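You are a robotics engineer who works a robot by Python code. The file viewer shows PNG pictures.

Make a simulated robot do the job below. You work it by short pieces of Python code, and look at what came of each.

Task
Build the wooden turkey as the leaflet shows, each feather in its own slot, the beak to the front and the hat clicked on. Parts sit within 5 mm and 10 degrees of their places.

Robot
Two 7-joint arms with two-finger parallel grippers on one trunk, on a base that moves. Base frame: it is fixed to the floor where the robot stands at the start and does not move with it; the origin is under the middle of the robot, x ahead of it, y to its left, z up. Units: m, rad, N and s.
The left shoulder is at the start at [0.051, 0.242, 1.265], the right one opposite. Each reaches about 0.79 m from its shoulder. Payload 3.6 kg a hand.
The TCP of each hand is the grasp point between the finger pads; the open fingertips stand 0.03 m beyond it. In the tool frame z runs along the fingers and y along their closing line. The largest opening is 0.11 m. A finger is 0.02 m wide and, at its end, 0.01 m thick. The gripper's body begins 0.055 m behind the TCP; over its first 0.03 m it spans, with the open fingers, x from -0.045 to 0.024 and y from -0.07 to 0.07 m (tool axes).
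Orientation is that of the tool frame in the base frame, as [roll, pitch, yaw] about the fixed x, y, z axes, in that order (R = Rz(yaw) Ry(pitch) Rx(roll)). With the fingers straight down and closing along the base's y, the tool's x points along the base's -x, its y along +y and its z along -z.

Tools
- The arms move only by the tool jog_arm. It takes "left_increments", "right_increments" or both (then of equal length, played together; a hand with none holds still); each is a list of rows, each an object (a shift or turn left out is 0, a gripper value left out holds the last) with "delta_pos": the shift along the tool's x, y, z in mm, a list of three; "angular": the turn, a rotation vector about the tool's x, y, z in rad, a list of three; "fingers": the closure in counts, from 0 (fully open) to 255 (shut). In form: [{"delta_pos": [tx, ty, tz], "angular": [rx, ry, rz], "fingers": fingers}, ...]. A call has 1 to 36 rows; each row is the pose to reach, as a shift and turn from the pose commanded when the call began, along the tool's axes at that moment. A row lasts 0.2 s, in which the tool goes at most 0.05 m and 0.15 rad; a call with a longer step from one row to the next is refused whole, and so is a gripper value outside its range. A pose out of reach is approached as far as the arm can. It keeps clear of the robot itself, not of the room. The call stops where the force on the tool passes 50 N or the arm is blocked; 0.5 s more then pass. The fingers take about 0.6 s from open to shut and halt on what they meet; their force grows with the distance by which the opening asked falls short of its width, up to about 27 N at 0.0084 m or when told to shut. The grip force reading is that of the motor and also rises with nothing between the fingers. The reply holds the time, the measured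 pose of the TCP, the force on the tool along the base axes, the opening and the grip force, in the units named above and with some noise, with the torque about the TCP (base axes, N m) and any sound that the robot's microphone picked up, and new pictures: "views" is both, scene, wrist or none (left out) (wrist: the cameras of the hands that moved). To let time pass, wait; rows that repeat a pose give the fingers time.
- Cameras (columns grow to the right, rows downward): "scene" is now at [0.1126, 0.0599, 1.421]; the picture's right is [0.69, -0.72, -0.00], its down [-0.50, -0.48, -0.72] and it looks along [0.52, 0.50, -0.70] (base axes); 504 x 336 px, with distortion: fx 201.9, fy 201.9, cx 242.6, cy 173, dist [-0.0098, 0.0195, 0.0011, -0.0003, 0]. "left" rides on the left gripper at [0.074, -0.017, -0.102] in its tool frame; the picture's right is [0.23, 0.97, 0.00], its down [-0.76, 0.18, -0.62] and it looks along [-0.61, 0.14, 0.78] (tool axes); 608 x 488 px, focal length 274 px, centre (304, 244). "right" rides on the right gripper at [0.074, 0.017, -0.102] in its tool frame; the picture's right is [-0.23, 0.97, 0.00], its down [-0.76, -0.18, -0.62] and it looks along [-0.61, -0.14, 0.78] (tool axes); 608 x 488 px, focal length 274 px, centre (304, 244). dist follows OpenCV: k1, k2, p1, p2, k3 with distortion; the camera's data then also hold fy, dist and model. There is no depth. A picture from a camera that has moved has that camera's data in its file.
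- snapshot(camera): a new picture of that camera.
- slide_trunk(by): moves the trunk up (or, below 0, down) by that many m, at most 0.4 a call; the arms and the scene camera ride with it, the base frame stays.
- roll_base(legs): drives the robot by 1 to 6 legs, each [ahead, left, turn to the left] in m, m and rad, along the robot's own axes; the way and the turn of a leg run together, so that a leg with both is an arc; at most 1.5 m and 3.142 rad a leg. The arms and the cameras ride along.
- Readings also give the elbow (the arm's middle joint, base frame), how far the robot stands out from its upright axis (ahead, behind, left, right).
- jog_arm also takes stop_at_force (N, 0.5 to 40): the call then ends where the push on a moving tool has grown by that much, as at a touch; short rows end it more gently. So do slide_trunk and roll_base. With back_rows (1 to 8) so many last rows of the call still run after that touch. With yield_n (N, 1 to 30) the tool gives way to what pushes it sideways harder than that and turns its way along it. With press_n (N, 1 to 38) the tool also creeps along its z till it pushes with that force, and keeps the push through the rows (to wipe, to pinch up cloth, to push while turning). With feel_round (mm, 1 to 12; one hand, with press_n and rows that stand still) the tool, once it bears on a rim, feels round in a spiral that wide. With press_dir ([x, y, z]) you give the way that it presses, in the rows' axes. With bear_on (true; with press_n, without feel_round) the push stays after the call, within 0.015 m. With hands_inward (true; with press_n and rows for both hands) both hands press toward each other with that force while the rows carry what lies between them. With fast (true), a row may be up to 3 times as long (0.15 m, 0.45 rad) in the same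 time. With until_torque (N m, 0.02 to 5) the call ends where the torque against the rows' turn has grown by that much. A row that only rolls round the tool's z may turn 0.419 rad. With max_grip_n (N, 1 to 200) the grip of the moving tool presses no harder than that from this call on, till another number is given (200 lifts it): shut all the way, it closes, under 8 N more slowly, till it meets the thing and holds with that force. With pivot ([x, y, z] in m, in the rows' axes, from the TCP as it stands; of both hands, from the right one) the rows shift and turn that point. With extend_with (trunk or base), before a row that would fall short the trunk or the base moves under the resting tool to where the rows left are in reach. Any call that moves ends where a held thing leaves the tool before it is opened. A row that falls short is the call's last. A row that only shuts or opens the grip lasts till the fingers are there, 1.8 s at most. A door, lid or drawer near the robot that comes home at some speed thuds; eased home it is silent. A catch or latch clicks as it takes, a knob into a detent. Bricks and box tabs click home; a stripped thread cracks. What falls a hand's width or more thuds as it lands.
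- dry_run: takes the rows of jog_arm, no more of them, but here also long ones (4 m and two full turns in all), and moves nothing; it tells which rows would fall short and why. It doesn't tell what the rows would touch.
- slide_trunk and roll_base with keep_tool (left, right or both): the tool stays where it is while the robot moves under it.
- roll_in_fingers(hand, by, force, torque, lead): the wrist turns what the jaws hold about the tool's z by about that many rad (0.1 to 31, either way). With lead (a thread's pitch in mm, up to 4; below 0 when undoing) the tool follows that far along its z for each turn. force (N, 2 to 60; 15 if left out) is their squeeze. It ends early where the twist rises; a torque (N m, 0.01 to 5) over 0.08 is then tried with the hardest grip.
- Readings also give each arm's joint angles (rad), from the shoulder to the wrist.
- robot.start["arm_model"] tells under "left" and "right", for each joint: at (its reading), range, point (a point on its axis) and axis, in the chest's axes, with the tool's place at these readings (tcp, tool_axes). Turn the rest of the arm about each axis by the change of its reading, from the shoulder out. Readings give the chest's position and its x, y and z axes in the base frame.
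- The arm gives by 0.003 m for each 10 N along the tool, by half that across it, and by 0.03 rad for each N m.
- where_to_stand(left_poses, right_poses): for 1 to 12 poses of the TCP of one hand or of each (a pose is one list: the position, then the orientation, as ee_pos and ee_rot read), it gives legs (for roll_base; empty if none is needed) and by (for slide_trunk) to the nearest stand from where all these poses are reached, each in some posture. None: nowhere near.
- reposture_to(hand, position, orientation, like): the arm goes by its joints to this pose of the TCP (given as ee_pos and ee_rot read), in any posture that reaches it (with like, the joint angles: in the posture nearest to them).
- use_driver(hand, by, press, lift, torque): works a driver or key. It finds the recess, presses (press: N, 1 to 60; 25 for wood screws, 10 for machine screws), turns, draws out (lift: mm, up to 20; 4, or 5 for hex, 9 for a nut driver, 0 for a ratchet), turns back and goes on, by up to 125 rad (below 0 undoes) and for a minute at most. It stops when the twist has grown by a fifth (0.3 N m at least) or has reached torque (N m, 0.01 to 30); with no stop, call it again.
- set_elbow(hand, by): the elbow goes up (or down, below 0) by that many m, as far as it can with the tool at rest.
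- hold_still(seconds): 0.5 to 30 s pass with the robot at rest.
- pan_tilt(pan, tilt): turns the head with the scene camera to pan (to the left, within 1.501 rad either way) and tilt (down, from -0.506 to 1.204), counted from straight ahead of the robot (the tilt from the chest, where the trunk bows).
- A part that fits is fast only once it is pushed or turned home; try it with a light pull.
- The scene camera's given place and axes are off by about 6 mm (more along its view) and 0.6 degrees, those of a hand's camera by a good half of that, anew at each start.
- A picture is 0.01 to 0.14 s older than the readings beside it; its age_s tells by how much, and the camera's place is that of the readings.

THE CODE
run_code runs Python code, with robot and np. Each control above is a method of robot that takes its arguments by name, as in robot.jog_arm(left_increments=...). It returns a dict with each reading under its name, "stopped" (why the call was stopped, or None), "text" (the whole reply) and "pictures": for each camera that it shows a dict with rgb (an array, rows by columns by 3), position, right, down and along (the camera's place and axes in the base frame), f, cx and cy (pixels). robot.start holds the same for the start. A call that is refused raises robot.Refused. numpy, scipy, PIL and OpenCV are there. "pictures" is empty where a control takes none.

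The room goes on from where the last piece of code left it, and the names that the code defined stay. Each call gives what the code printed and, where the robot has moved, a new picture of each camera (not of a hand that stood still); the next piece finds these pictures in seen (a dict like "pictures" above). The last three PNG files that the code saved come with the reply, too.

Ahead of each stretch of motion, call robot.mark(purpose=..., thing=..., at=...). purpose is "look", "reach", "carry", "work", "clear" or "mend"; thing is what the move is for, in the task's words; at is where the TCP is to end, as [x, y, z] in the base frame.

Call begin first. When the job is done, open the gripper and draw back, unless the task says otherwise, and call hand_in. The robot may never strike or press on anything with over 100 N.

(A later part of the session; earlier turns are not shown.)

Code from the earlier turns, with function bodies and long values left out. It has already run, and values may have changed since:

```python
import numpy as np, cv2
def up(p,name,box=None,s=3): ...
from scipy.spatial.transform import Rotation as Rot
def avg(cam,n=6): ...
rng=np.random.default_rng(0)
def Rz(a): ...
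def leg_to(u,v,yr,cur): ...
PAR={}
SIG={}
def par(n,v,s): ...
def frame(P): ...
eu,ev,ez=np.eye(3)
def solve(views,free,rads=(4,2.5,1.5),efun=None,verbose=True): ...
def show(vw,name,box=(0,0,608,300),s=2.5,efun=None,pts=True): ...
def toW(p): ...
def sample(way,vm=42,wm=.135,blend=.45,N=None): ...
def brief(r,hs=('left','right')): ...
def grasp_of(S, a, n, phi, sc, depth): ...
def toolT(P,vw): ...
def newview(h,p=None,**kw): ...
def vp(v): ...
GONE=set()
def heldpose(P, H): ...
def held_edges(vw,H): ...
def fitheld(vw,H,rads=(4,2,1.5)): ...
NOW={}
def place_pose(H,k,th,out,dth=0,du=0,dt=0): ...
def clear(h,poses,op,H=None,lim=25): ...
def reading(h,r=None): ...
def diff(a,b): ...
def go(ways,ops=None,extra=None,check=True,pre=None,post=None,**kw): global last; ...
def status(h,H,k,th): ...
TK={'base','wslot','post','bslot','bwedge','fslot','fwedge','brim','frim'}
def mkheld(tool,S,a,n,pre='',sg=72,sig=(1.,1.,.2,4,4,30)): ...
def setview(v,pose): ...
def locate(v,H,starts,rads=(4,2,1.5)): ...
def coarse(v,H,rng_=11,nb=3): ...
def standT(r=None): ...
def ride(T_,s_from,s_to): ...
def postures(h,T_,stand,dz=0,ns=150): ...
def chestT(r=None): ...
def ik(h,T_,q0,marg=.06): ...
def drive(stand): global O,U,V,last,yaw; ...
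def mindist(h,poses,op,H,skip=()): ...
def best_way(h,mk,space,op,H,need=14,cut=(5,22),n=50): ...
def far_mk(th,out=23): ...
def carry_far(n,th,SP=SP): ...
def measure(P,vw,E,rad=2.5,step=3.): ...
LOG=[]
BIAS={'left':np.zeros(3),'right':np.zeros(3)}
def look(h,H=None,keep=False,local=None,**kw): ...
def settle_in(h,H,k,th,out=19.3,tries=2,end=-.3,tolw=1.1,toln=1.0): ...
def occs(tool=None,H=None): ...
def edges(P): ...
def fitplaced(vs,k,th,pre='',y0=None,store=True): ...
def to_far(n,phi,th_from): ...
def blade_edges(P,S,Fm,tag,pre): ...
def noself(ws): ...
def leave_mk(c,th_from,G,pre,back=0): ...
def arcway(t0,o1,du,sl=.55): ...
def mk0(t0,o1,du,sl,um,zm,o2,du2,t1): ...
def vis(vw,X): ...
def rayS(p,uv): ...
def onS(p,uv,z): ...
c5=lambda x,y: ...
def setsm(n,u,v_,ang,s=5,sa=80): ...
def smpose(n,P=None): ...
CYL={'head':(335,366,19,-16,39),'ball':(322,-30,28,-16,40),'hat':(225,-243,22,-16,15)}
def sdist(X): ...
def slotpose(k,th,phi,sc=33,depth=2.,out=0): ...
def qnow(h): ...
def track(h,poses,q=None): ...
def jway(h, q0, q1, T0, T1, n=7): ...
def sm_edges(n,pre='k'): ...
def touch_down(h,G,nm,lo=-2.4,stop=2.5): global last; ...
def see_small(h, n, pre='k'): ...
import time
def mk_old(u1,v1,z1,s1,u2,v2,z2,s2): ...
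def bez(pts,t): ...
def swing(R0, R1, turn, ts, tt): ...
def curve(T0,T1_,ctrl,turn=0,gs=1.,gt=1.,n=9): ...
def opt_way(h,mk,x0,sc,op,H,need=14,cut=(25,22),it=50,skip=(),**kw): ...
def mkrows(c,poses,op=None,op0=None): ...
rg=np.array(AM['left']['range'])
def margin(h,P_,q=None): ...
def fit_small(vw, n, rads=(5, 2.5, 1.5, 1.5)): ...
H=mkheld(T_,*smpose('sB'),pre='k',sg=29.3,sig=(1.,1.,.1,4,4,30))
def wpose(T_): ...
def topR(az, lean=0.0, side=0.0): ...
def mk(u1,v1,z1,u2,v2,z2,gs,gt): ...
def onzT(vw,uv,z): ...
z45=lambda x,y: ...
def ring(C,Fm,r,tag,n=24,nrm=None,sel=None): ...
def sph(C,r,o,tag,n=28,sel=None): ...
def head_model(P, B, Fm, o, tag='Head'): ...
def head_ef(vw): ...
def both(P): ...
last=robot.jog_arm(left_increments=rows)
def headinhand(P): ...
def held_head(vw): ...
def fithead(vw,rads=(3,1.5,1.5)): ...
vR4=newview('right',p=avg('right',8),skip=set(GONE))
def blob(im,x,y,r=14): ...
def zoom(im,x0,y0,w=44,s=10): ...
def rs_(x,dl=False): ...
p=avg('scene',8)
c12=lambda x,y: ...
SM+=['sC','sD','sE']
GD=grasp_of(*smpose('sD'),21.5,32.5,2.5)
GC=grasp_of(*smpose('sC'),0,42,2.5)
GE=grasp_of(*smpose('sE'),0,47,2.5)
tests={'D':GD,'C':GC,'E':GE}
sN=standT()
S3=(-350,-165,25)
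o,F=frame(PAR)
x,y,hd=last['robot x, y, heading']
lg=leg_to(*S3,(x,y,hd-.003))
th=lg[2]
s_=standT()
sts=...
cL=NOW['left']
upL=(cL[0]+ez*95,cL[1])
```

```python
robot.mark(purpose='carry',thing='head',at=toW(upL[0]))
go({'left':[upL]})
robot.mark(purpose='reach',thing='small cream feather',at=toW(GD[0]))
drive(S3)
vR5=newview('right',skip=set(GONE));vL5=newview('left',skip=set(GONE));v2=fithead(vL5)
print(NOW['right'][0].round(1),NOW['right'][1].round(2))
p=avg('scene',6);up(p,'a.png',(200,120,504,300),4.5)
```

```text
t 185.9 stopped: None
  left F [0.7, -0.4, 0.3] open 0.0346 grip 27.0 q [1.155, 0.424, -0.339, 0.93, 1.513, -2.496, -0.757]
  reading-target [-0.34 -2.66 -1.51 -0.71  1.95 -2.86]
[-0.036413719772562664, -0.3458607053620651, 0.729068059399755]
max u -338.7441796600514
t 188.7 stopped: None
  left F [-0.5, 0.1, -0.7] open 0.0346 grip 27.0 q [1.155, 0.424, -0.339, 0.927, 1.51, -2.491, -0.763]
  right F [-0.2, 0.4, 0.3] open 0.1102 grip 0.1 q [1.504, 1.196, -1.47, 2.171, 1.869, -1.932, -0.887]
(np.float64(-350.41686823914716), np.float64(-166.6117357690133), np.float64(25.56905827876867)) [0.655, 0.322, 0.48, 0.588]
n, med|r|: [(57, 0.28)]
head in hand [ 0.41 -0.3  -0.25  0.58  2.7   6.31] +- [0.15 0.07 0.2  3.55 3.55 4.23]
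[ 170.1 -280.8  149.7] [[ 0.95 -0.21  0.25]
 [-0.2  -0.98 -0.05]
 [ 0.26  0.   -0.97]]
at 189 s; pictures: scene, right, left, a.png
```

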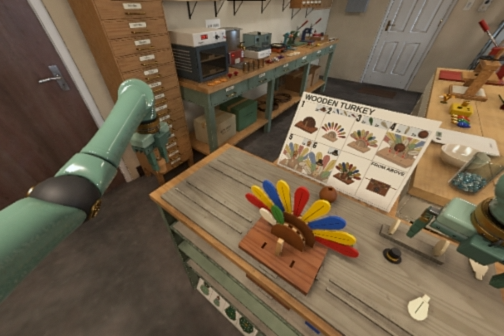

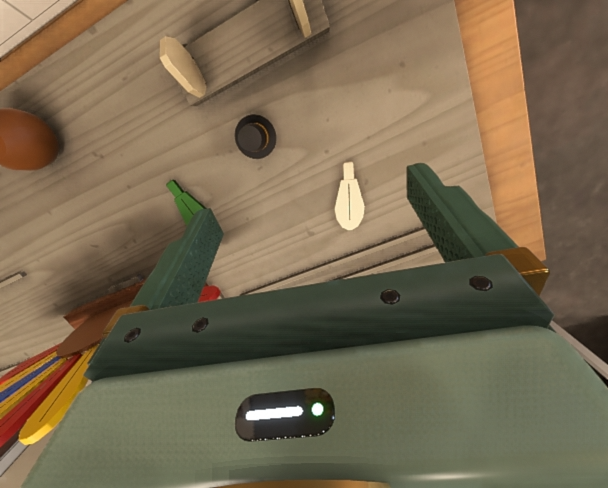

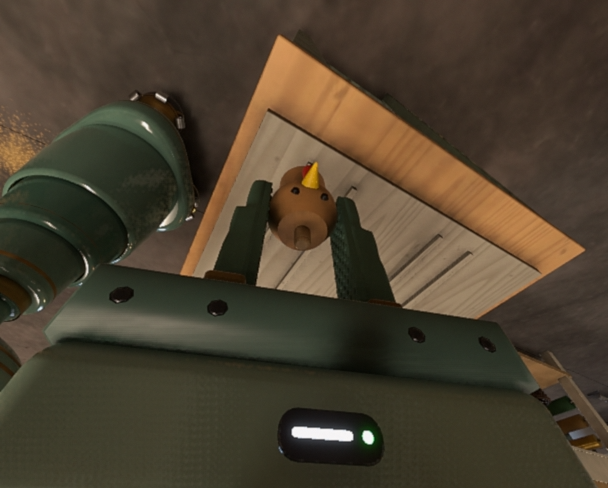

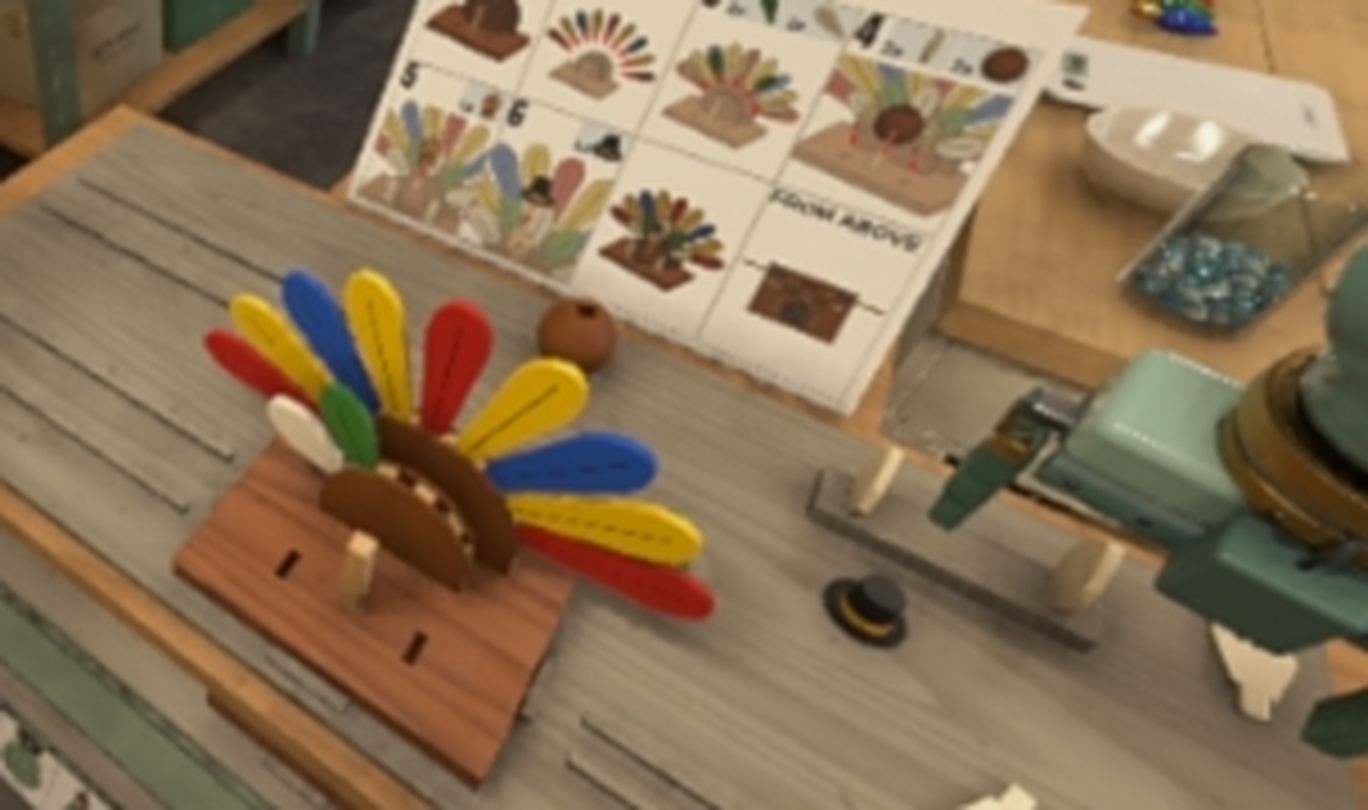

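```python
fit_small(vR5,'sD');print(diff(NOW['right'],reading('right')))
GD=grasp_of(*smpose('sD'),21.5,32.5,2.5);preD=(GD[0]+ez*14,GD[1])
robot.mark(purpose='reach',thing='small cream feather',at=toW(GD[0]))
go({'right':[(GD[0]+ez*50,GD[1]),preD]},{'right':(48,0)},vm=32)
v,T_=see_small('right','sD');NOW['right']=T_;print(diff(T_,preD));show(v,'a.png',(200,60,420,280),4.5,efun=sm_edges('sD'))
```

```text
n, med|r|: [(48, 0.07)]
{'sDu': (154.55, 0.27), 'sDv': (-309.81, 0.09), 'sDa': (2800.54, 3.55), 'V80_2': (-1.09, 0.81)}
[ 2.01  0.89 -0.29 -0.88 -1.57  2.2 ]
t 190.9 stopped: None
  right F [-1.0, 0.5, 0.3] open 0.0474 grip 0.1 q [1.196, 1.18, -1.628, 2.278, 1.316, -1.784, -0.574]
  reading-target [-0.64 -0.72  0.05 -0.07 -1.84 -2.47]
n, med|r|: [(81, 0.17)]
deep corner (s,w,above mat) [30.49 -0.34 13.8 ] +- [0.12 0.09 0.26] vs reading [ 2.59  0.37 -0.25  0.17  0.13 -1.31]
[ 1.96 -0.35 -0.21  0.1  -1.71 -3.78]
at 191 s; pictures: scene, right, a.png
```

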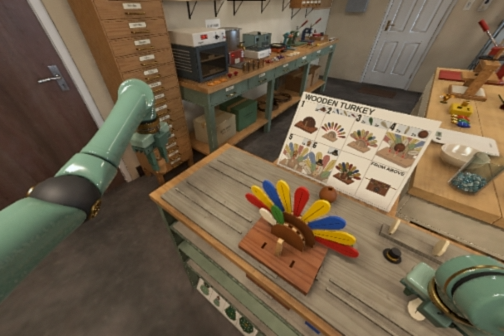

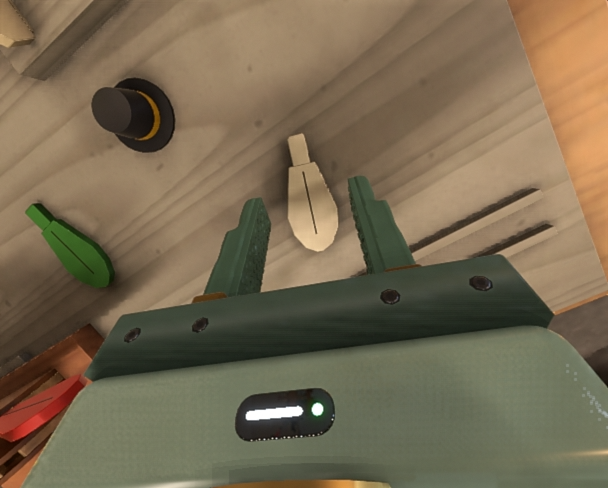

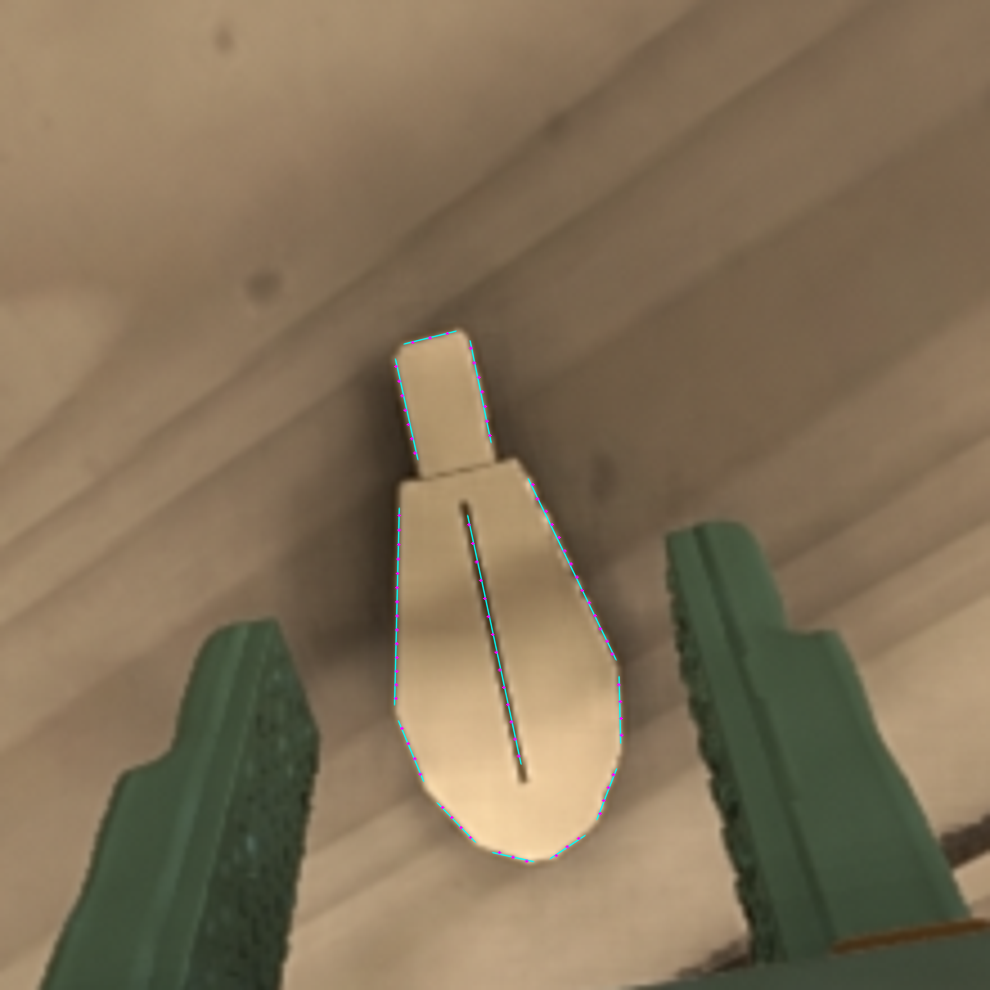

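```python
def touch_down(h,G,nm,lo=-1.9,stop=2.5):
    global last
    c=NOW[h];ps=sample([c,((c[0]+2*G[0])/3*[1,1,0]+ez*(c[0][2]*.6+G[0][2]*.4),G[1]),(G[0]+ez*3.2,G[1])],vm=9)+[(G[0]+ez*z,G[1]) for z in np.arange(2.2,lo-.01,-.6)]
    rows=mkrows(c,ps);t=robot.dry_run(**{h+'_increments':rows})['text'];assert 'every row' in t,t
    last=robot.jog_arm(**{h+'_increments':rows},stop_at_force=stop);brief(last,[h]);print(len(rows),'rows; reading-G',diff(reading(h),G))
    NOW[h]=reading(h)
def grip_small(h,n,T_,n0):
    global last,H
    NOW[h]=T_;last=robot.jog_arm(**{h+'_increments':[{'fingers':255}]});brief(last,[h])
    H=mkheld(T_,*smpose(n),pre='k',sg=29.3,sig=(1.,1.,.1,4,4,30));par('h2',n0,.12);GONE.add(n)
    v=newview(h,skip=set(GONE));setview(v,T_);fitheld(v,H);LOG.append(v);par('h2',PAR['h2'],.04)
    Sx,Fx=heldpose(PAR,H);print('phi',np.degrees(np.arctan2(-Fx[2,0],-Fx[2,2])).round(1),'corner',((np.array([-10,0,30])-Sx)@Fx).round(2));return v
touch_down('right',GD,'sD');v,T_=see_small('right','sD')
S,a,nn=smpose('sD');cr=((T_[0]+T_[1]@np.array([-10,0,30])-S)@np.stack([a,np.cross(nn,a),nn],1)+[0,0,2.5])
if abs(cr[0]-32.5)<1.3 and abs(cr[1])<1.2 and cr[2]<.6:
    v=grip_small('right','sD',T_,0.);show(dict(v,M=v['Mh']),'a.png',(200,60,420,280),4.5,efun=held_edges(v,H))
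```

```text
t 193.1 stopped: None
  right F [-0.4, 0.5, -0.6] open 0.0474 grip 0.1 q [1.164, 1.164, -1.641, 2.258, 1.267, -1.758, -0.569]
10 rows; reading-G [-1.9  -0.61  0.05 -0.07 -1.84 -2.47]
n, med|r|: [(86, 0.16)]
deep corner (s,w,above mat) [32.86 -0.16  0.27] +- [0.09 0.07 0.21] vs reading [ 1.57  0.88  0.22  0.4   0.23 -1.69]
t 193.7 stopped: None
  right F [-0.1, 0.2, 1.1] open 0.0304 grip 26.8 q [1.162, 1.164, -1.642, 2.26, 1.264, -1.756, -0.569]
n, med|r|: [(67, 0.16)]
in hand (a,w,n mm; roll,pitch,yaw mrad): [-0.11 -0.02  0.05 -0.01  0.3   0.39] +- [0.06 0.04 0.11 3.95 3.96 1.69]
phi 21.6 corner [32.96 -0.14 -2.28]
at 194 s; pictures: scene, right, a.png
```

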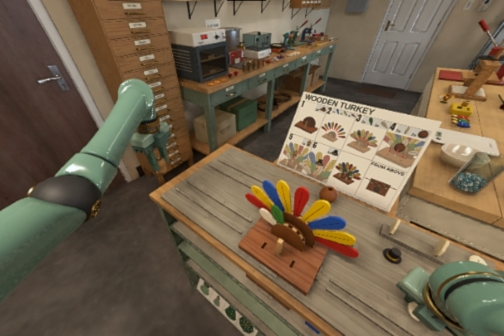

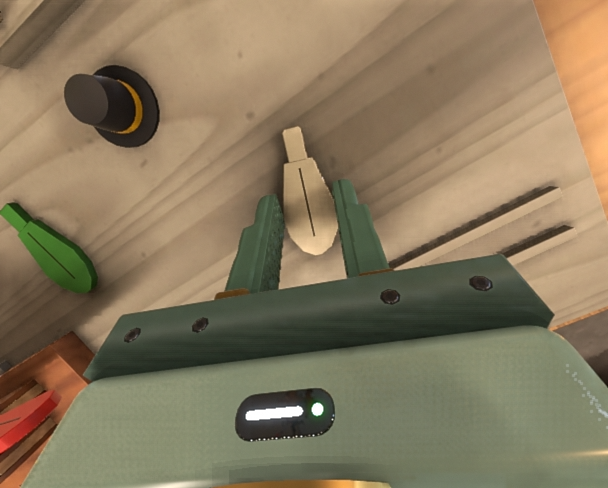

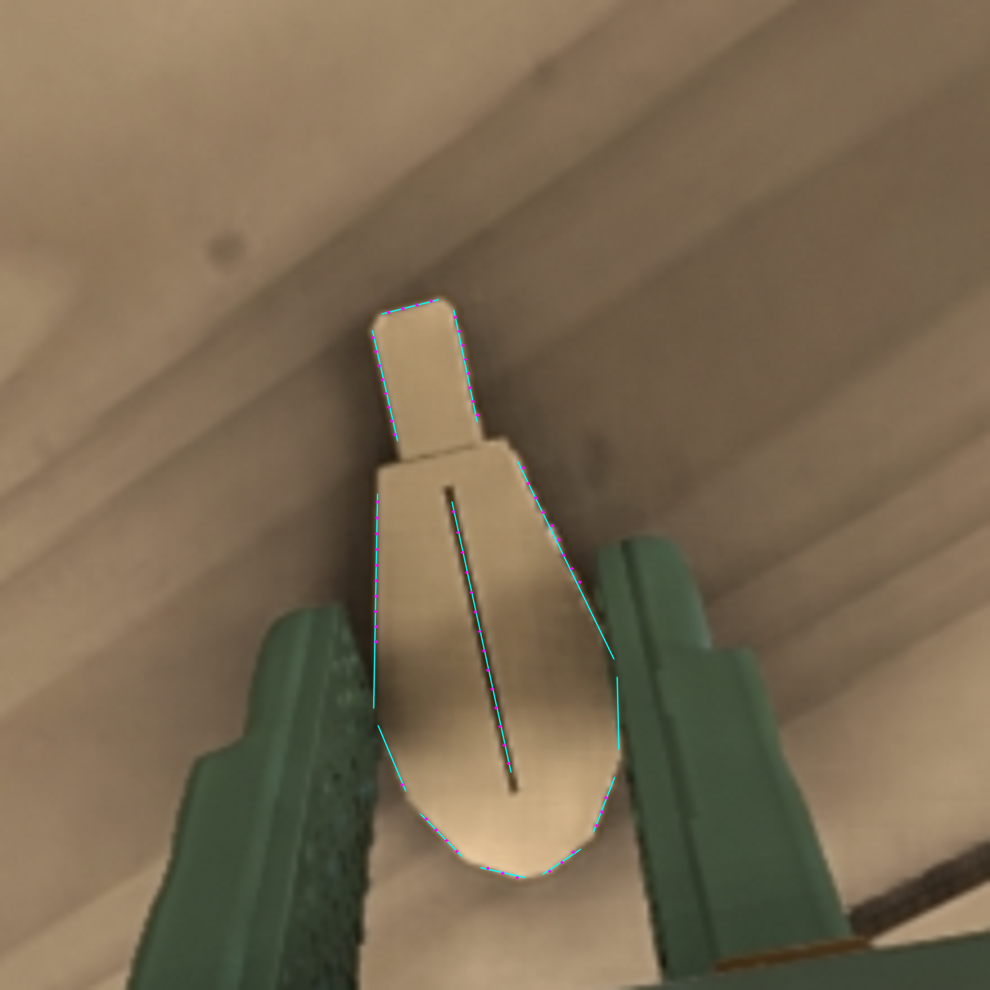

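```python
c=NOW['right'];up1=(c[0]+ez*30,c[1]);T1=place_pose(H,'f',-60,28);print(swing(up1[1],T1[1],0,1,1)[1])
def mk(u1,v1,z1,u2,v2,z2,gs,gt,o):
    e_=place_pose(H,'f',-60,o);return curve(up1,(e_[0]-eu*6,e_[1]),[[u1,v1,z1],[u2,v2,z2]],0,abs(gs),abs(gt))+[T1]
w=opt_way('right',mk,[100,-300,90,50,-210,100,.9,.9,50],[15,15,15,12,15,15,.1,.1,3],32,H,need=20,cut=(25,25),it=50,wm=.14)
if w:
    P_=sample([c]+w,wm=.14);m,e,Q=margin('right',P_[::2]+P_[-1:]);print(len(P_),m,e);print(Q.round(2));clear('right',sample([c]+w,vm=10,wm=.05)[3:],32,H)
    print(robot.dry_run(right_increments=mkrows(c,sample([c]+w+[place_pose(H,'f',-60,0)],wm=.14)))['text'])
```

```text
-2.559197060834503
  no: 20.1 [103.02, -294.37, 33.2, 33.59, -245.22, 91.18, 0.79, 1.0, 45.95] row 8, 9, 10, 11, 12, 13, 14, 15, 16 (row 8: joint 4 at its end (1 is at the shoulder); short by 0.005 m and 0.07 rad; a
  no: 22.7 [94.1, -279.53, 36.86, 32.47, -245.22, 90.89, 0.72, 0.91, 50.07] row 8, 9, 10, 11, 12, 13, 14, 15, 16 (row 8: joint 4 at its end (1 is at the shoulder); short by 0.005 m and 0.07 rad; a
  no: 22.4 [94.1, -293.77, 49.03, 32.47, -235.25, 90.89, 0.72, 0.9, 50.07] row 7, 8, 9, 10, 11, 12, 13, 14, 15, 16 (row 7: joint 4 at its end (1 is at the shoulder); short by 0.003 m and 0.035 ra
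  no: 21.3 [85.56, -293.77, 65.84, 42.58, -235.25, 93.88, 0.68, 0.9, 50.07] row 7, 8, 9, 10, 11, 12, 13, 14, 15, 16, 17 (row 7: joint 4 at its end (1 is at the shoulder); short by 0.008 m and 0.14
  no: 24.7 [69.52, -285.88, 77.94, 42.58, -223.22, 97.3, 0.68, 0.9, 50.07] row 6, 7, 8, 9, 10, 11, 12, 13, 14, 15, 16, 17 (row 6: joint 4 at its end (1 is at the shoulder); short by 0.007 m and 0
  no: 21.9 [69.52, -300.0, 88.28, 48.6, -210.0, 93.1, 0.68, 0.9, 50.07] row 6, 7, 8, 9, 10, 11, 12, 13, 14, 15, 16, 17 (row 6: joint 4 at its end (1 is at the shoulder); short by 0.008 m and 0
no path
at 194 s; pictures: scene
```

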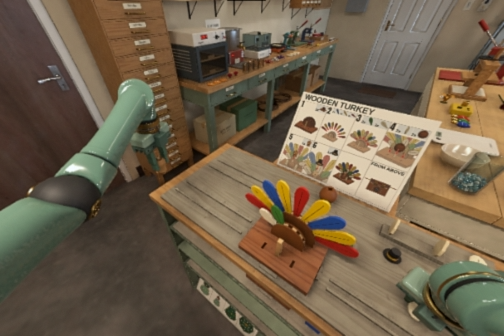

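```python
def opt2(h,mk,x0,sc,op,H,need=18,cut=(25,25),it=80,skip=(),mreq=(.1,.1,.1,.13,.1,.2,.12),tl=70,extra=None,**kw):
    c=NOW[h];t0=time.time();mreq=np.array(mreq)
    def ev_(x):
        w=mk(*x);P_=sample([c]+w,vm=20,wm=.16)
        keep=[p for p in P_ if np.linalg.norm(p[0]-c[0])>cut[0] and np.linalg.norm(p[0]-w[-1][0])>cut[1]]
        m=mindist(h,keep,op,H,skip) if extra is None else extra(keep);L=sum(np.linalg.norm(a[0]-b[0])+60*Rot.from_matrix(a[1].T@b[1]).magnitude() for a,b in zip([c]+P_,P_))
        q=qnow(h);Q=[];ee=0
        for T_ in P_[1::2]+P_[-1:]:
            q,e,_=ik(h,T_,q,marg=-.3);q=q[0];Q.append(q);ee=max(ee,float(np.max(e)))
        Q=np.array(Q);mg=np.minimum(Q-rg[:,0],rg[:,1]-Q).min(0)
        return max(0,need-m)*30+L+np.maximum(0,mreq-mg).sum()*2500+ee*2e4,m,L,w,mg,Q
    x=np.array(x0,float);best=ev_(x);hist=[(best,x)];s=1.
    for i in range(it):
        y=x+rng.normal(size=len(x))*np.array(sc)*s*(rng.random(len(x))<.4);r=ev_(y)
        if r[0]<best[0]: best,x=r,y;hist.append((r,y))
        if i%25==24: s*=.8
        if time.time()-t0>tl: break
    print(i,'tries')
    for r,y in hist[::-1][:4]:
        P_=sample([c]+r[3],**kw);t=robot.dry_run(**{h+'_increments':mkrows(c,P_[:36])})['text']
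        print('clear %.1f length %.0f rows %d'%(r[1],r[2],len(P_)),np.round(y,2).tolist(),'margins',r[4].round(2),'end',r[5][-1].round(2),t[:110])
        if 'every row' in t and r[1]>need-4: return r[3],y
    return None,x
def bulge(w,rv):
    n=len(w);return [(p,Rot.from_rotvec(np.array(rv)*np.sin(np.pi*i/(n-1))).as_matrix()@Rm) for i,(p,Rm) in enumerate(w)]
def mk(u1,v1,z1,u2,v2,z2,gs,gt,o,rx,ry,rz):
    e_=place_pose(H,'f',-60,o);return bulge(curve(up1,(e_[0]-eu*4,e_[1]),[[u1,v1,z1],[u2,v2,z2]],0,abs(gs),abs(gt)),[rx,ry,rz])+[T1]
w,x=opt2('right',mk,[130,-290,60,40,-215,70,.7,1.,42,0,0,-.3],[15,15,15,12,15,15,.1,.1,3,.12,.12,.12],32,H,need=17,it=220,wm=.14)
```

```text
171 tries
clear 17.0 length 431 rows 23 [74.99, -243.25, 33.26, 31.47, -236.48, 76.89, 1.13, 0.97, 66.58, -0.01, -0.38, -0.34] margins [ 1.56  0.75  0.33  0.1   1.5  -0.3   1.3 ] end [ 1.3   0.35 -2.23  2.18  1.06 -2.96 -1.69] every row is in reach
at 194 s; pictures: scene
```

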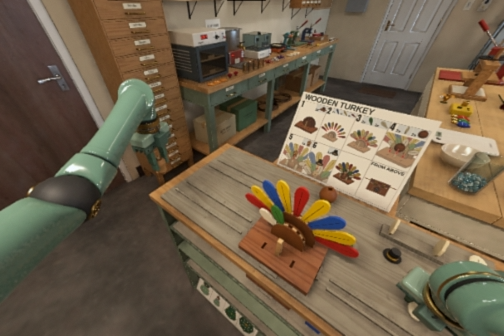

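```python
clear('right',sample([c]+w,vm=10,wm=.05)[3:],32,H)
for d in([0,0,0],[-4,0,0],[0,-4,3],[-3,3,3]):
    w2=[(p_+np.array(d)*min(1,i/2),R_) for i,(p_,R_) in enumerate(w)];P_=sample([c]+w2,wm=.14);P_+=[(place_pose(H,'f',-60,o)[0]+d,T1[1]) for o in(20,10,0)]
    print(d,robot.dry_run(right_increments=mkrows(c,P_))['text'][:150])
for (q,e,el),T_ in list(zip(track('right',P_),P_))[::2]: print(q.round(2),round(e,4),el.round(0),T_[0].round(0))
```

```text
clear: held-arcf 11.2@58, held-b-72 16.3@39, body-mat 17.2@28, held-arcb 19.1@58, held-railsR 22.0@11, held-b-54 23.1@58, finger-b-54 23.3@58, finger-b-72 23.3@58, held-mat 24.0@7, finger-b-36 24.0@58 / 59
[0, 0, 0] every row is in reach
[-4, 0, 0] right hand would fall short: row 15, 16, 17, 18, 19 (row 15: the arm would meet the robot's body; short by 0.009 m and 0.14 rad; another posture of th
[0, -4, 3] right hand would fall short: row 16, 17 (row 16: the arm would meet the robot's body; short by 0.004 m and 0.052 rad; another posture of the arm reach
[-3, 3, 3] right hand would fall short: row 15, 16, 17, 18, 19, 20, 21 (row 15: the arm would meet the robot's body; short by 0.011 m and 0.175 rad; another post
[ 1.21  1.18 -1.62  2.29  1.34 -1.81 -0.56] 0.0 [  42. -553.  290.] [ 122. -298.   36.]
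[ 1.2   1.08 -1.7   2.39  1.24 -2.08 -0.42] 0.0 [  55. -530.  275.] [ 106. -281.   45.]
[ 1.17  0.94 -1.8   2.42  1.26 -2.45 -0.24] 0.0 [  67. -494.  251.] [  91. -266.   48.]
[ 1.43  0.69 -2.21  2.41  1.6  -2.8   0.21] 0.0 [ 103. -415.  280.] [  78. -253.   51.]
[ 1.64  0.29 -2.51  2.37  1.9  -2.8   0.46] 0.0145 [ 109. -295.  327.] [  68. -241.   56.]
[ 1.69  0.05 -2.51  2.34  2.09 -2.8   0.46] 0.0583 [  85. -224.  341.] [  59. -229.   62.]
[ 1.71 -0.11 -2.51  2.32  2.18 -2.8   0.33] 0.0813 [  60. -180.  349.] [  53. -215.   69.]
[ 1.74 -0.22 -2.51  2.33  2.21 -2.8   0.14] 0.0963 [  38. -152.  356.] [  48. -200.   76.]
[ 1.77 -0.3  -2.51  2.34  2.17 -2.8  -0.09] 0.1066 [  21. -136.  365.] [  47. -181.   83.]
[ 1.81 -0.33 -2.51  2.35  2.07 -2.8  -0.36] 0.113 [  14. -130.  375.] [  48. -159.   89.]
[ 1.83 -0.28 -2.51  2.36  1.88 -2.8  -0.7 ] 0.1123 [  23. -139.  383.] [  53. -131.   95.]
[ 1.71 -0.15 -2.51  2.19  1.69 -2.8  -1.01] 0.0692 [  52. -169.  349.] [ 58. -92.  76.]
[ 1.65 -0.11 -2.51  2.12  1.61 -2.8  -1.13] 0.0466 [  58. -179.  329.] [ 58. -77.  67.]
at 194 s; pictures: scene
```

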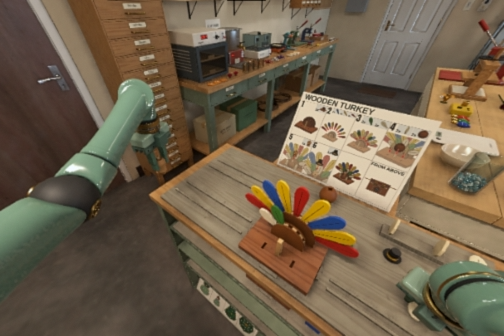

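```python
up1=(c[0]+ez*40,c[1]);hd=np.radians(standT()[2]);sh_=-45*np.array([np.cos(hd),np.sin(hd),0])
okk=0
for x in([80,-290,60,40,-225,85,.9,1.,55,0,0,-.1],[80,-290,60,40,-225,85,.7,.8,55,0,-.1,-.2]):
    u1,v1,z1,u2,v2,z2,gs,gt,o,rx,ry,rz=x;e_=place_pose(H,'f',-60,o);st_=(up1[0]+sh_,up1[1])
    w=bulge(curve(st_,(e_[0]-eu*4,e_[1]),[[u1,v1,z1],[u2,v2,z2]],0,gs,gt),[rx,ry,rz])+[T1,place_pose(H,'f',-60,0)]
    t=robot.dry_run(right_increments=mkrows(c,sample([c]+[(p_-sh_,R_) for p_,R_ in w],wm=.14)))['text'];print(t[:200],mindist('right',sample(w[:-1],vm=12,wm=.06)[:-5],32,H));okk+='every' in t
if okk:
    robot.mark(purpose='carry',thing='small cream feather',at=toW(place_pose(H,'f',-60,0)[0]))
    go({'right':[up1]})
    last=robot.roll_base(legs=[[-.045,0,0]]);brief(last);print(standT())
    for h in('left','right'): NOW[h]=reading(h)
    c=NOW['right'];print(c[0].round(1))
```

```text
every row is in reach 18.264429304031935
every row is in reach 17.846911749642235
t 194.8 stopped: None
  right F [0.3, 0.0, -0.4] open 0.0304 grip 26.6 q [1.241, 1.204, -1.599, 2.33, 1.408, -1.85, -0.555]
  reading-target [-2.53 -1.34 -0.62 -1.44  0.15  1.25]
t 196.2 stopped: None
  left F [-0.3, 0.2, -0.3] open 0.0346 grip 26.9 q [1.155, 0.424, -0.339, 0.927, 1.51, -2.491, -0.763]
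  right F [0.6, -0.6, -1.2] open 0.0304 grip 27.0 q [1.241, 1.204, -1.599, 2.33, 1.408, -1.85, -0.555]
(np.float64(-390.18252342156035), np.float64(-184.10723998905289), np.float64(25.68364983779483))
[  81.4 -318.5   54.2]
at 196 s; pictures: scene, right, left
```

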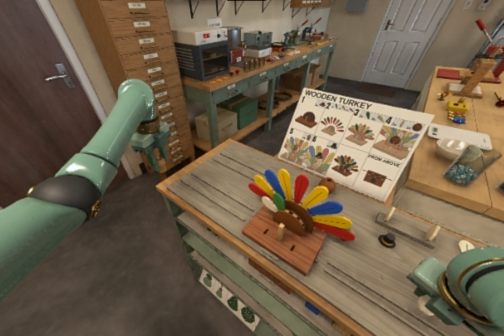

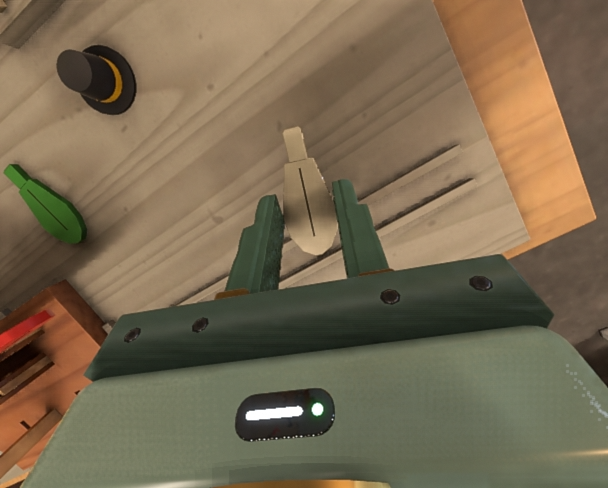

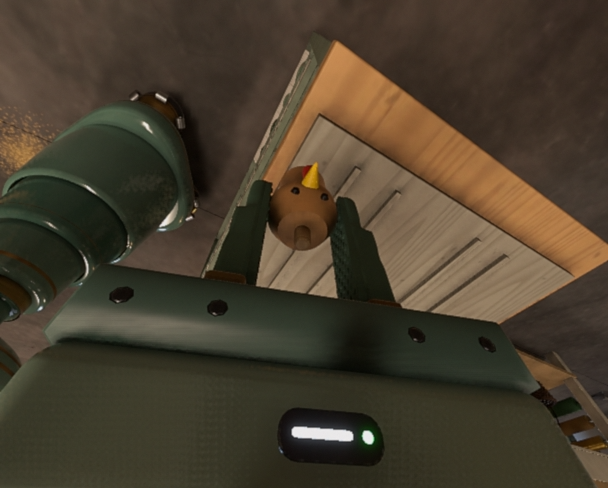

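```python
print(BIAS)
v=newview('right',skip=set(GONE));v['tags']=TK
for i,k in enumerate(vp(v)): SIG[k]=(0,3. if i<3 else 2.)
locate(v,H,coarse(v,H),rads=(3,1.5,1.5));print(diff(NOW['right'],reading('right')));show(v,'a.png',(0,150,300,488),3.5)
c=NOW['right'];T1=place_pose(H,'f',-60,30)
def mk(u1,v1,z1,u2,v2,z2,gs,gt,o,rx,ry,rz):
    e_=place_pose(H,'f',-60,o);return bulge(curve(c,(e_[0]-eu*6,e_[1]),[[u1,v1,z1],[u2,v2,z2]],0,abs(gs),abs(gt)),[rx,ry,rz])[1:]+[T1]
for x in([75,-290,65,35,-225,90,.9,1.,55,0,0,-.1],[75,-290,65,35,-225,90,.7,.8,55,0,-.1,-.2],[70,-290,65,30,-225,90,.8,.8,55,0,0,0]):
    w=mk(*x);out=[]
    for d in([0,0,0],[-6,0,0],[-4,-4,4]):
        w2=[(p_+np.array(d)*min(1,i/2),R_) for i,(p_,R_) in enumerate(w)];P_=sample([c]+w2,wm=.14);P_+=[(place_pose(H,'f',-60,o)[0]+d,T1[1]) for o in(20,10,0)];out.append(robot.dry_run(right_increments=mkrows(c,P_))['text'][:70])
    print(out,len(P_));clear('right',sample([c]+w,vm=10,wm=.05),32,H)
```

```text
{'left': array([-0.9,  0.3, -1.9]), 'right': array([0., 0., 0.])}
score 8 view offset [ 9.78  4.12  1.24  0.26 -0.19 -1.41] +- [0.88 2.31 1.83]
[ 9.78  0.15  0.18  0.89 -0.41 -1.3 ]
['every row is in reach', 'right hand would fall short: row 8, 9, 10 (row 8: joint 4 at its end (', 'right hand would fall short: row 7, 8, 9, 10, 11 (row 7: joint 4 at it'] 25
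clear: held-arcf 13.2@58, held-arcb 19.1@58, held-b-72 22.0@37, held-b-54 23.1@58, finger-b-54 23.3@58, finger-b-72 23.3@58, finger-b-36 24.2@58 / 59
['every row is in reach', 'every row is in reach', 'every row is in reach'] 25
clear: held-arcf 13.2@57, held-arcb 19.1@57, held-b-72 21.7@41, held-b-54 23.1@57, finger-b-54 23.3@57, finger-b-72 23.3@57, finger-b-36 24.2@57 / 58
['right hand would fall short: row 8, 9, 10, 11, 12, 13 (row 8: joint 4 ', 'right hand would fall short: row 8, 9, 10, 11, 12, 13, 14 (row 8: join', 'right hand would fall short: row 8, 9, 10, 11, 12, 13, 14, 15 (row 8: '] 25
clear: held-arcf 13.2@59, held-arcb 19.1@59, held-b-72 23.1@59, held-b-54 23.1@59, finger-b-54 23.3@59, finger-b-72 23.3@59, finger-b-36 24.2@59 / 60
at 196 s; pictures: scene, a.png
```

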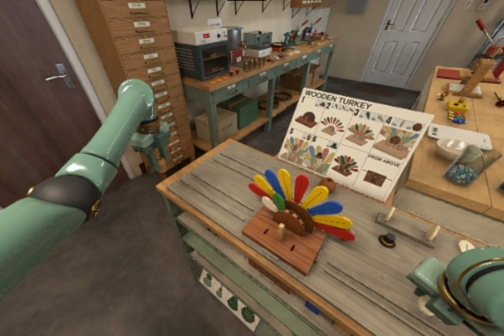

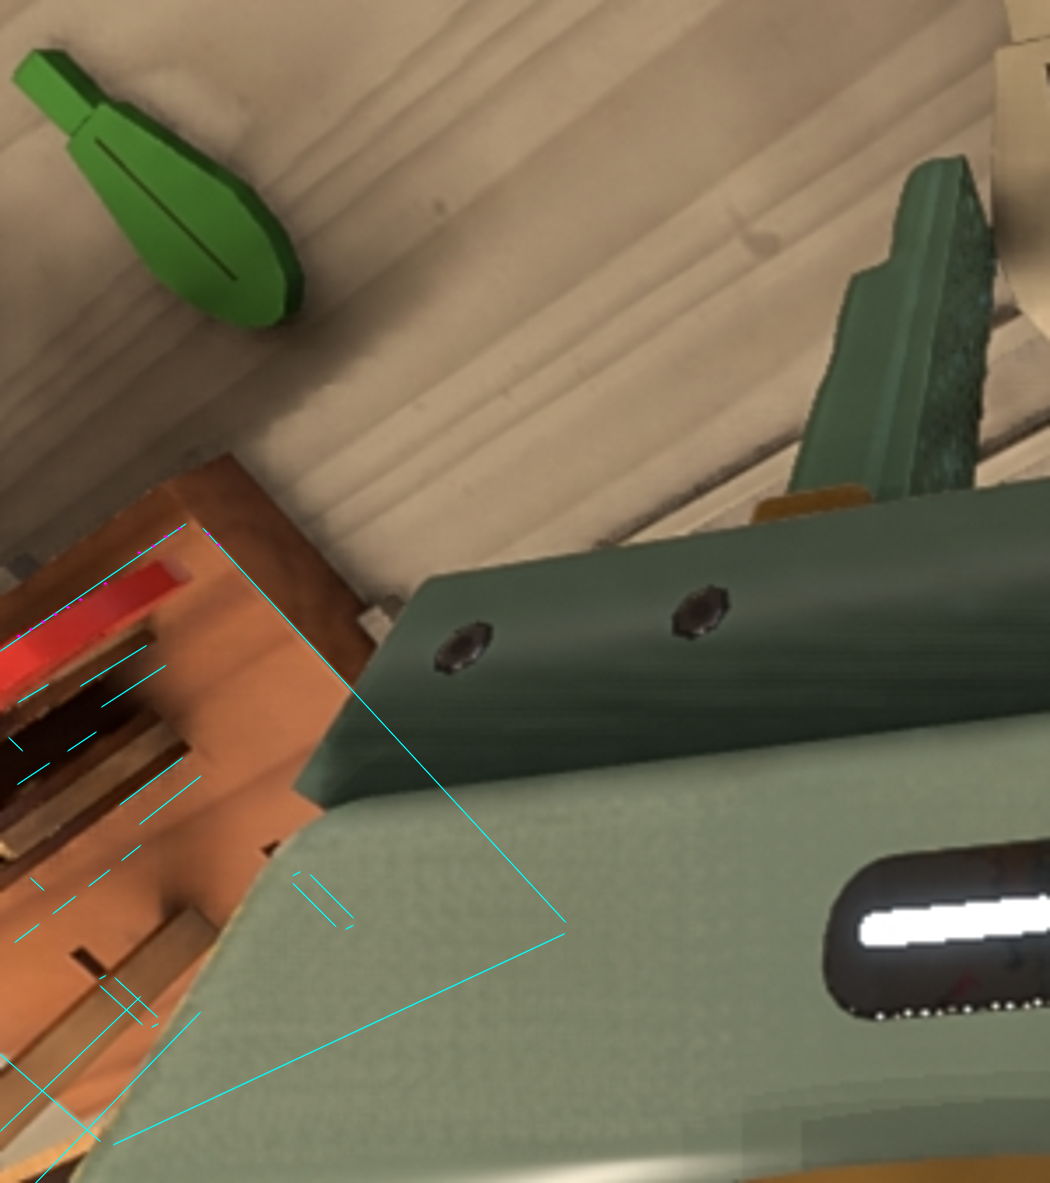

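```python
for k in vp(v): PAR[k]=0.
v['M']=np.zeros((0,6));show(v,'a.png',(0,250,150,450),6)
print(onzT(v,(168/3.5-.5,150+485/3.5-.5),0).round(1),onzT(v,(229/3.5-.5,150+454/3.5-.5),-16).round(1),diff(toolT(PAR,v),reading('right')))
```

```text
[ 137.9 -102.3    0. ] [ 138.5 -102.1  -16. ] [-0.83  0.24 -1.06  0.73 -0.13  0.11]
at 196 s; pictures: a.png
```

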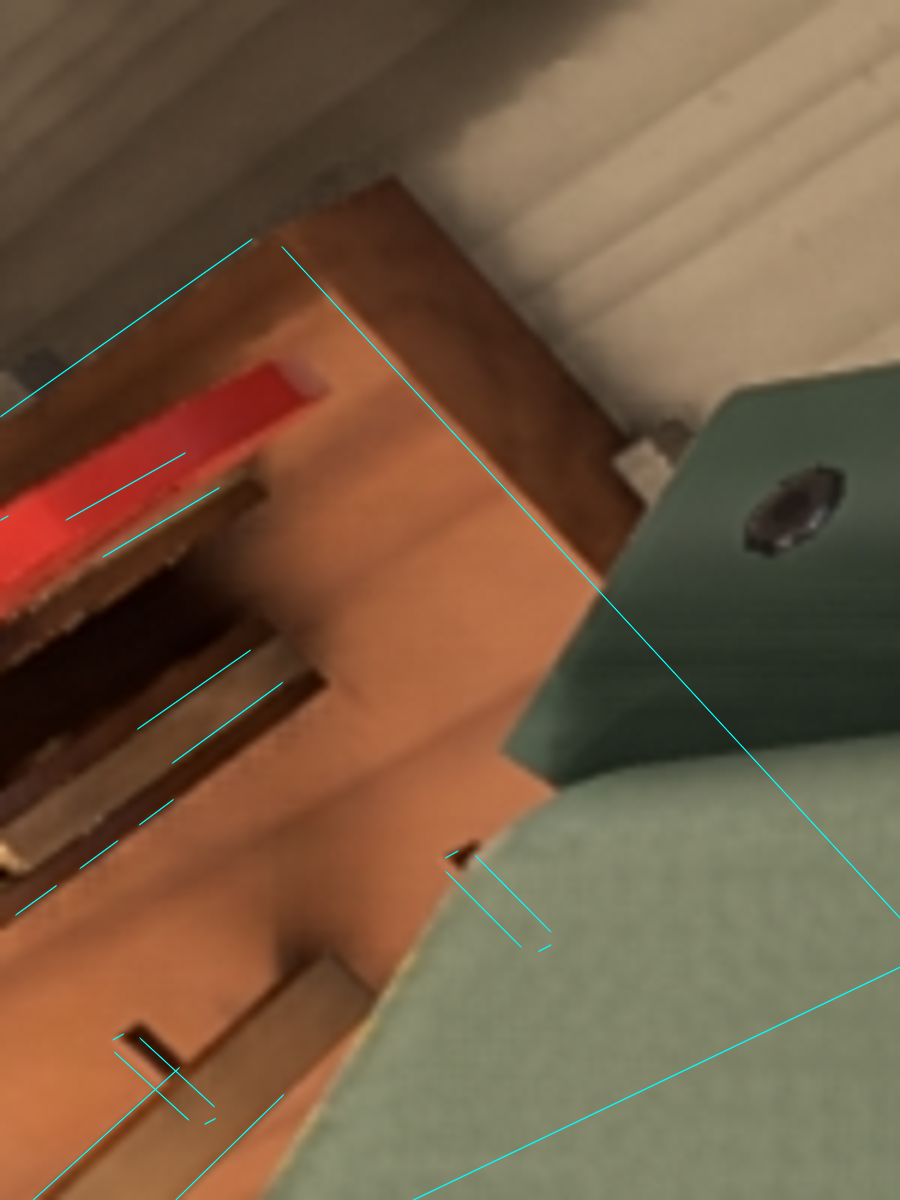

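```python
T_=toolT(PAR,v);c=NOW['right']=(T_[0]+[1.6,2.3,0],T_[1]);BIAS['right']=frame(PAR)[1]@np.array([1.6,2.3,0])
w=mk(78,-285,65,38,-225,90,.7,.8,55,0,-.1,-.2);clear('right',sample([c]+w,vm=10,wm=.05),32,H)
go({'right':w},wm=.14)
v=look('right',H);q=status('right',H,'f',-60);show(v,'a.png',(60,0,560,290),3,efun=lambda P:edges(P))
```

```text
clear: held-arcf 13.2@57, held-arcb 19.1@57, held-b-72 20.0@41, held-b-54 23.1@57, finger-b-54 23.3@57, finger-b-72 23.3@57, finger-b-36 24.2@57 / 58
t 201.2 stopped: None
  right F [0.3, 0.4, -0.6] open 0.0304 grip 27.1 q [1.288, 0.429, -2.135, 2.101, 0.625, -2.478, -2.171]
  reading-target [-2.42 -4.05 -0.33  3.3  -1.93  0.04]
n, med|r|: [(65, 0.28)]
in hand (a,w,n mm; roll,pitch,yaw mrad): [ 0.06 -0.21  0.06  0.58  1.03 -4.2 ] +- [0.07 0.04 0.04 3.95 3.97 1.94]
score 165 view offset [ 0.77 -1.56 -1.06  1.54  1.67 -1.82] +- [0.05 0.03 0.04]
  vs readings [ 0.54 -0.85 -1.03]
quill end (out,w,n): [15.56 -2.54  2.07] shoulder: [32.41 -2.67  2.08] axis tilt mrad [-7.6  0.5] roll 2.3
at 201 s; pictures: scene, right, a.png
```

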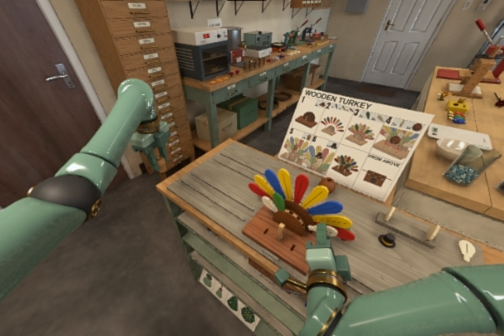

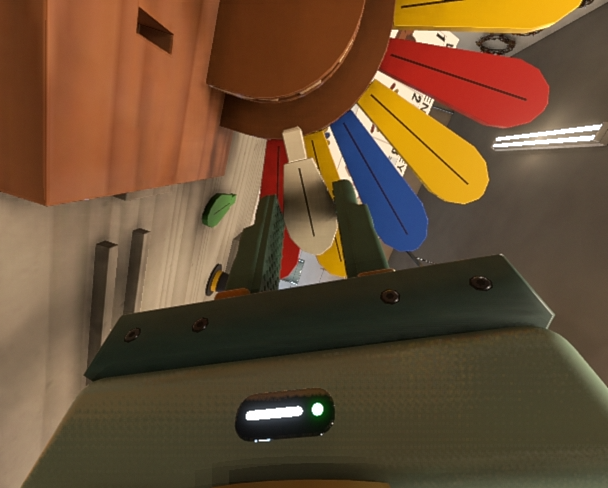

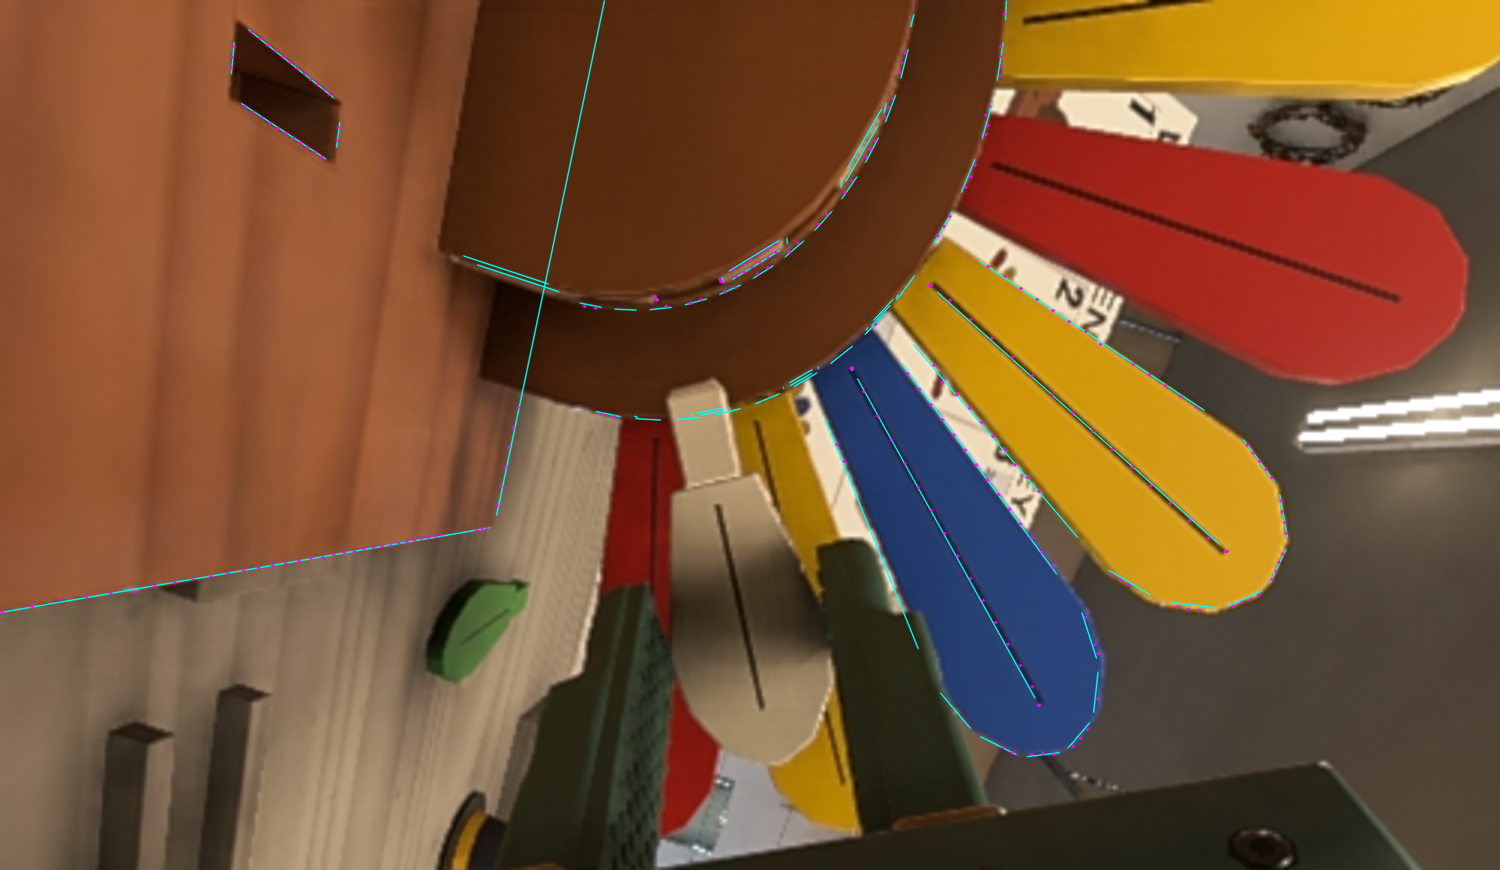

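```python
BIAS['right']=np.array([.7,-1.1,-1.])
v,q,ok=settle_in('right',H,'f',-60,out=20);print(ok);show(v,'a.png',(170,30,450,270),4.5,efun=lambda P:edges(P))
```

```text
n, med|r|: [(65, 0.23)]
in hand (a,w,n mm; roll,pitch,yaw mrad): [ 0.31 -0.22  0.06  0.47  1.13 -3.58] +- [0.07 0.04 0.04 3.95 3.97 1.88]
score 151 view offset [-0.54 -1.52 -1.25 -1.91  0.95 -0.88] +- [0.04 0.02 0.03]
  vs readings [-0.52 -1.26 -1.18]
seen-target [-0.26 -0.03  0.96 -1.27  0.52 -0.76] reading [0.43 0.39 1.97 0.33 0.19 0.23]
quill end (out,w,n): [3.92 0.69 0.24] shoulder: [20.77  0.59  0.25] axis tilt mrad [-5.7  0.8] roll 1.4
quill end (out,w,n): [3.92 0.69 0.24] shoulder: [20.77  0.59  0.25] axis tilt mrad [-5.7  0.8] roll 1.4
t 204.5 stopped: None
  right F [0.6, -1.1, -0.5] open 0.0304 grip 27.3 q [1.278, 0.335, -2.124, 1.981, 0.634, -2.424, -2.187]
  F (a,w,n): [ 0.8 -1.1 -0.1]
n, med|r|: [(47, 0.2)]
in hand (a,w,n mm; roll,pitch,yaw mrad): [ 0.2  -0.18  0.05  0.74 -0.16 -0.34] +- [0.09 0.04 0.04 3.95 3.98 3.12]
score 158 view offset [-0.58 -0.59  0.48 -1.53 -0.8  -0.54] +- [0.04 0.02 0.02]
  vs readings [-0.23 -0.53 -0.02]
quill end (out,w,n): [-16.09  -0.05   0.43] shoulder: [ 0.76 -0.07  0.49] axis tilt mrad [-0.8  3.5] roll 2.5
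True
at 204 s; pictures: scene, right, a.png
```

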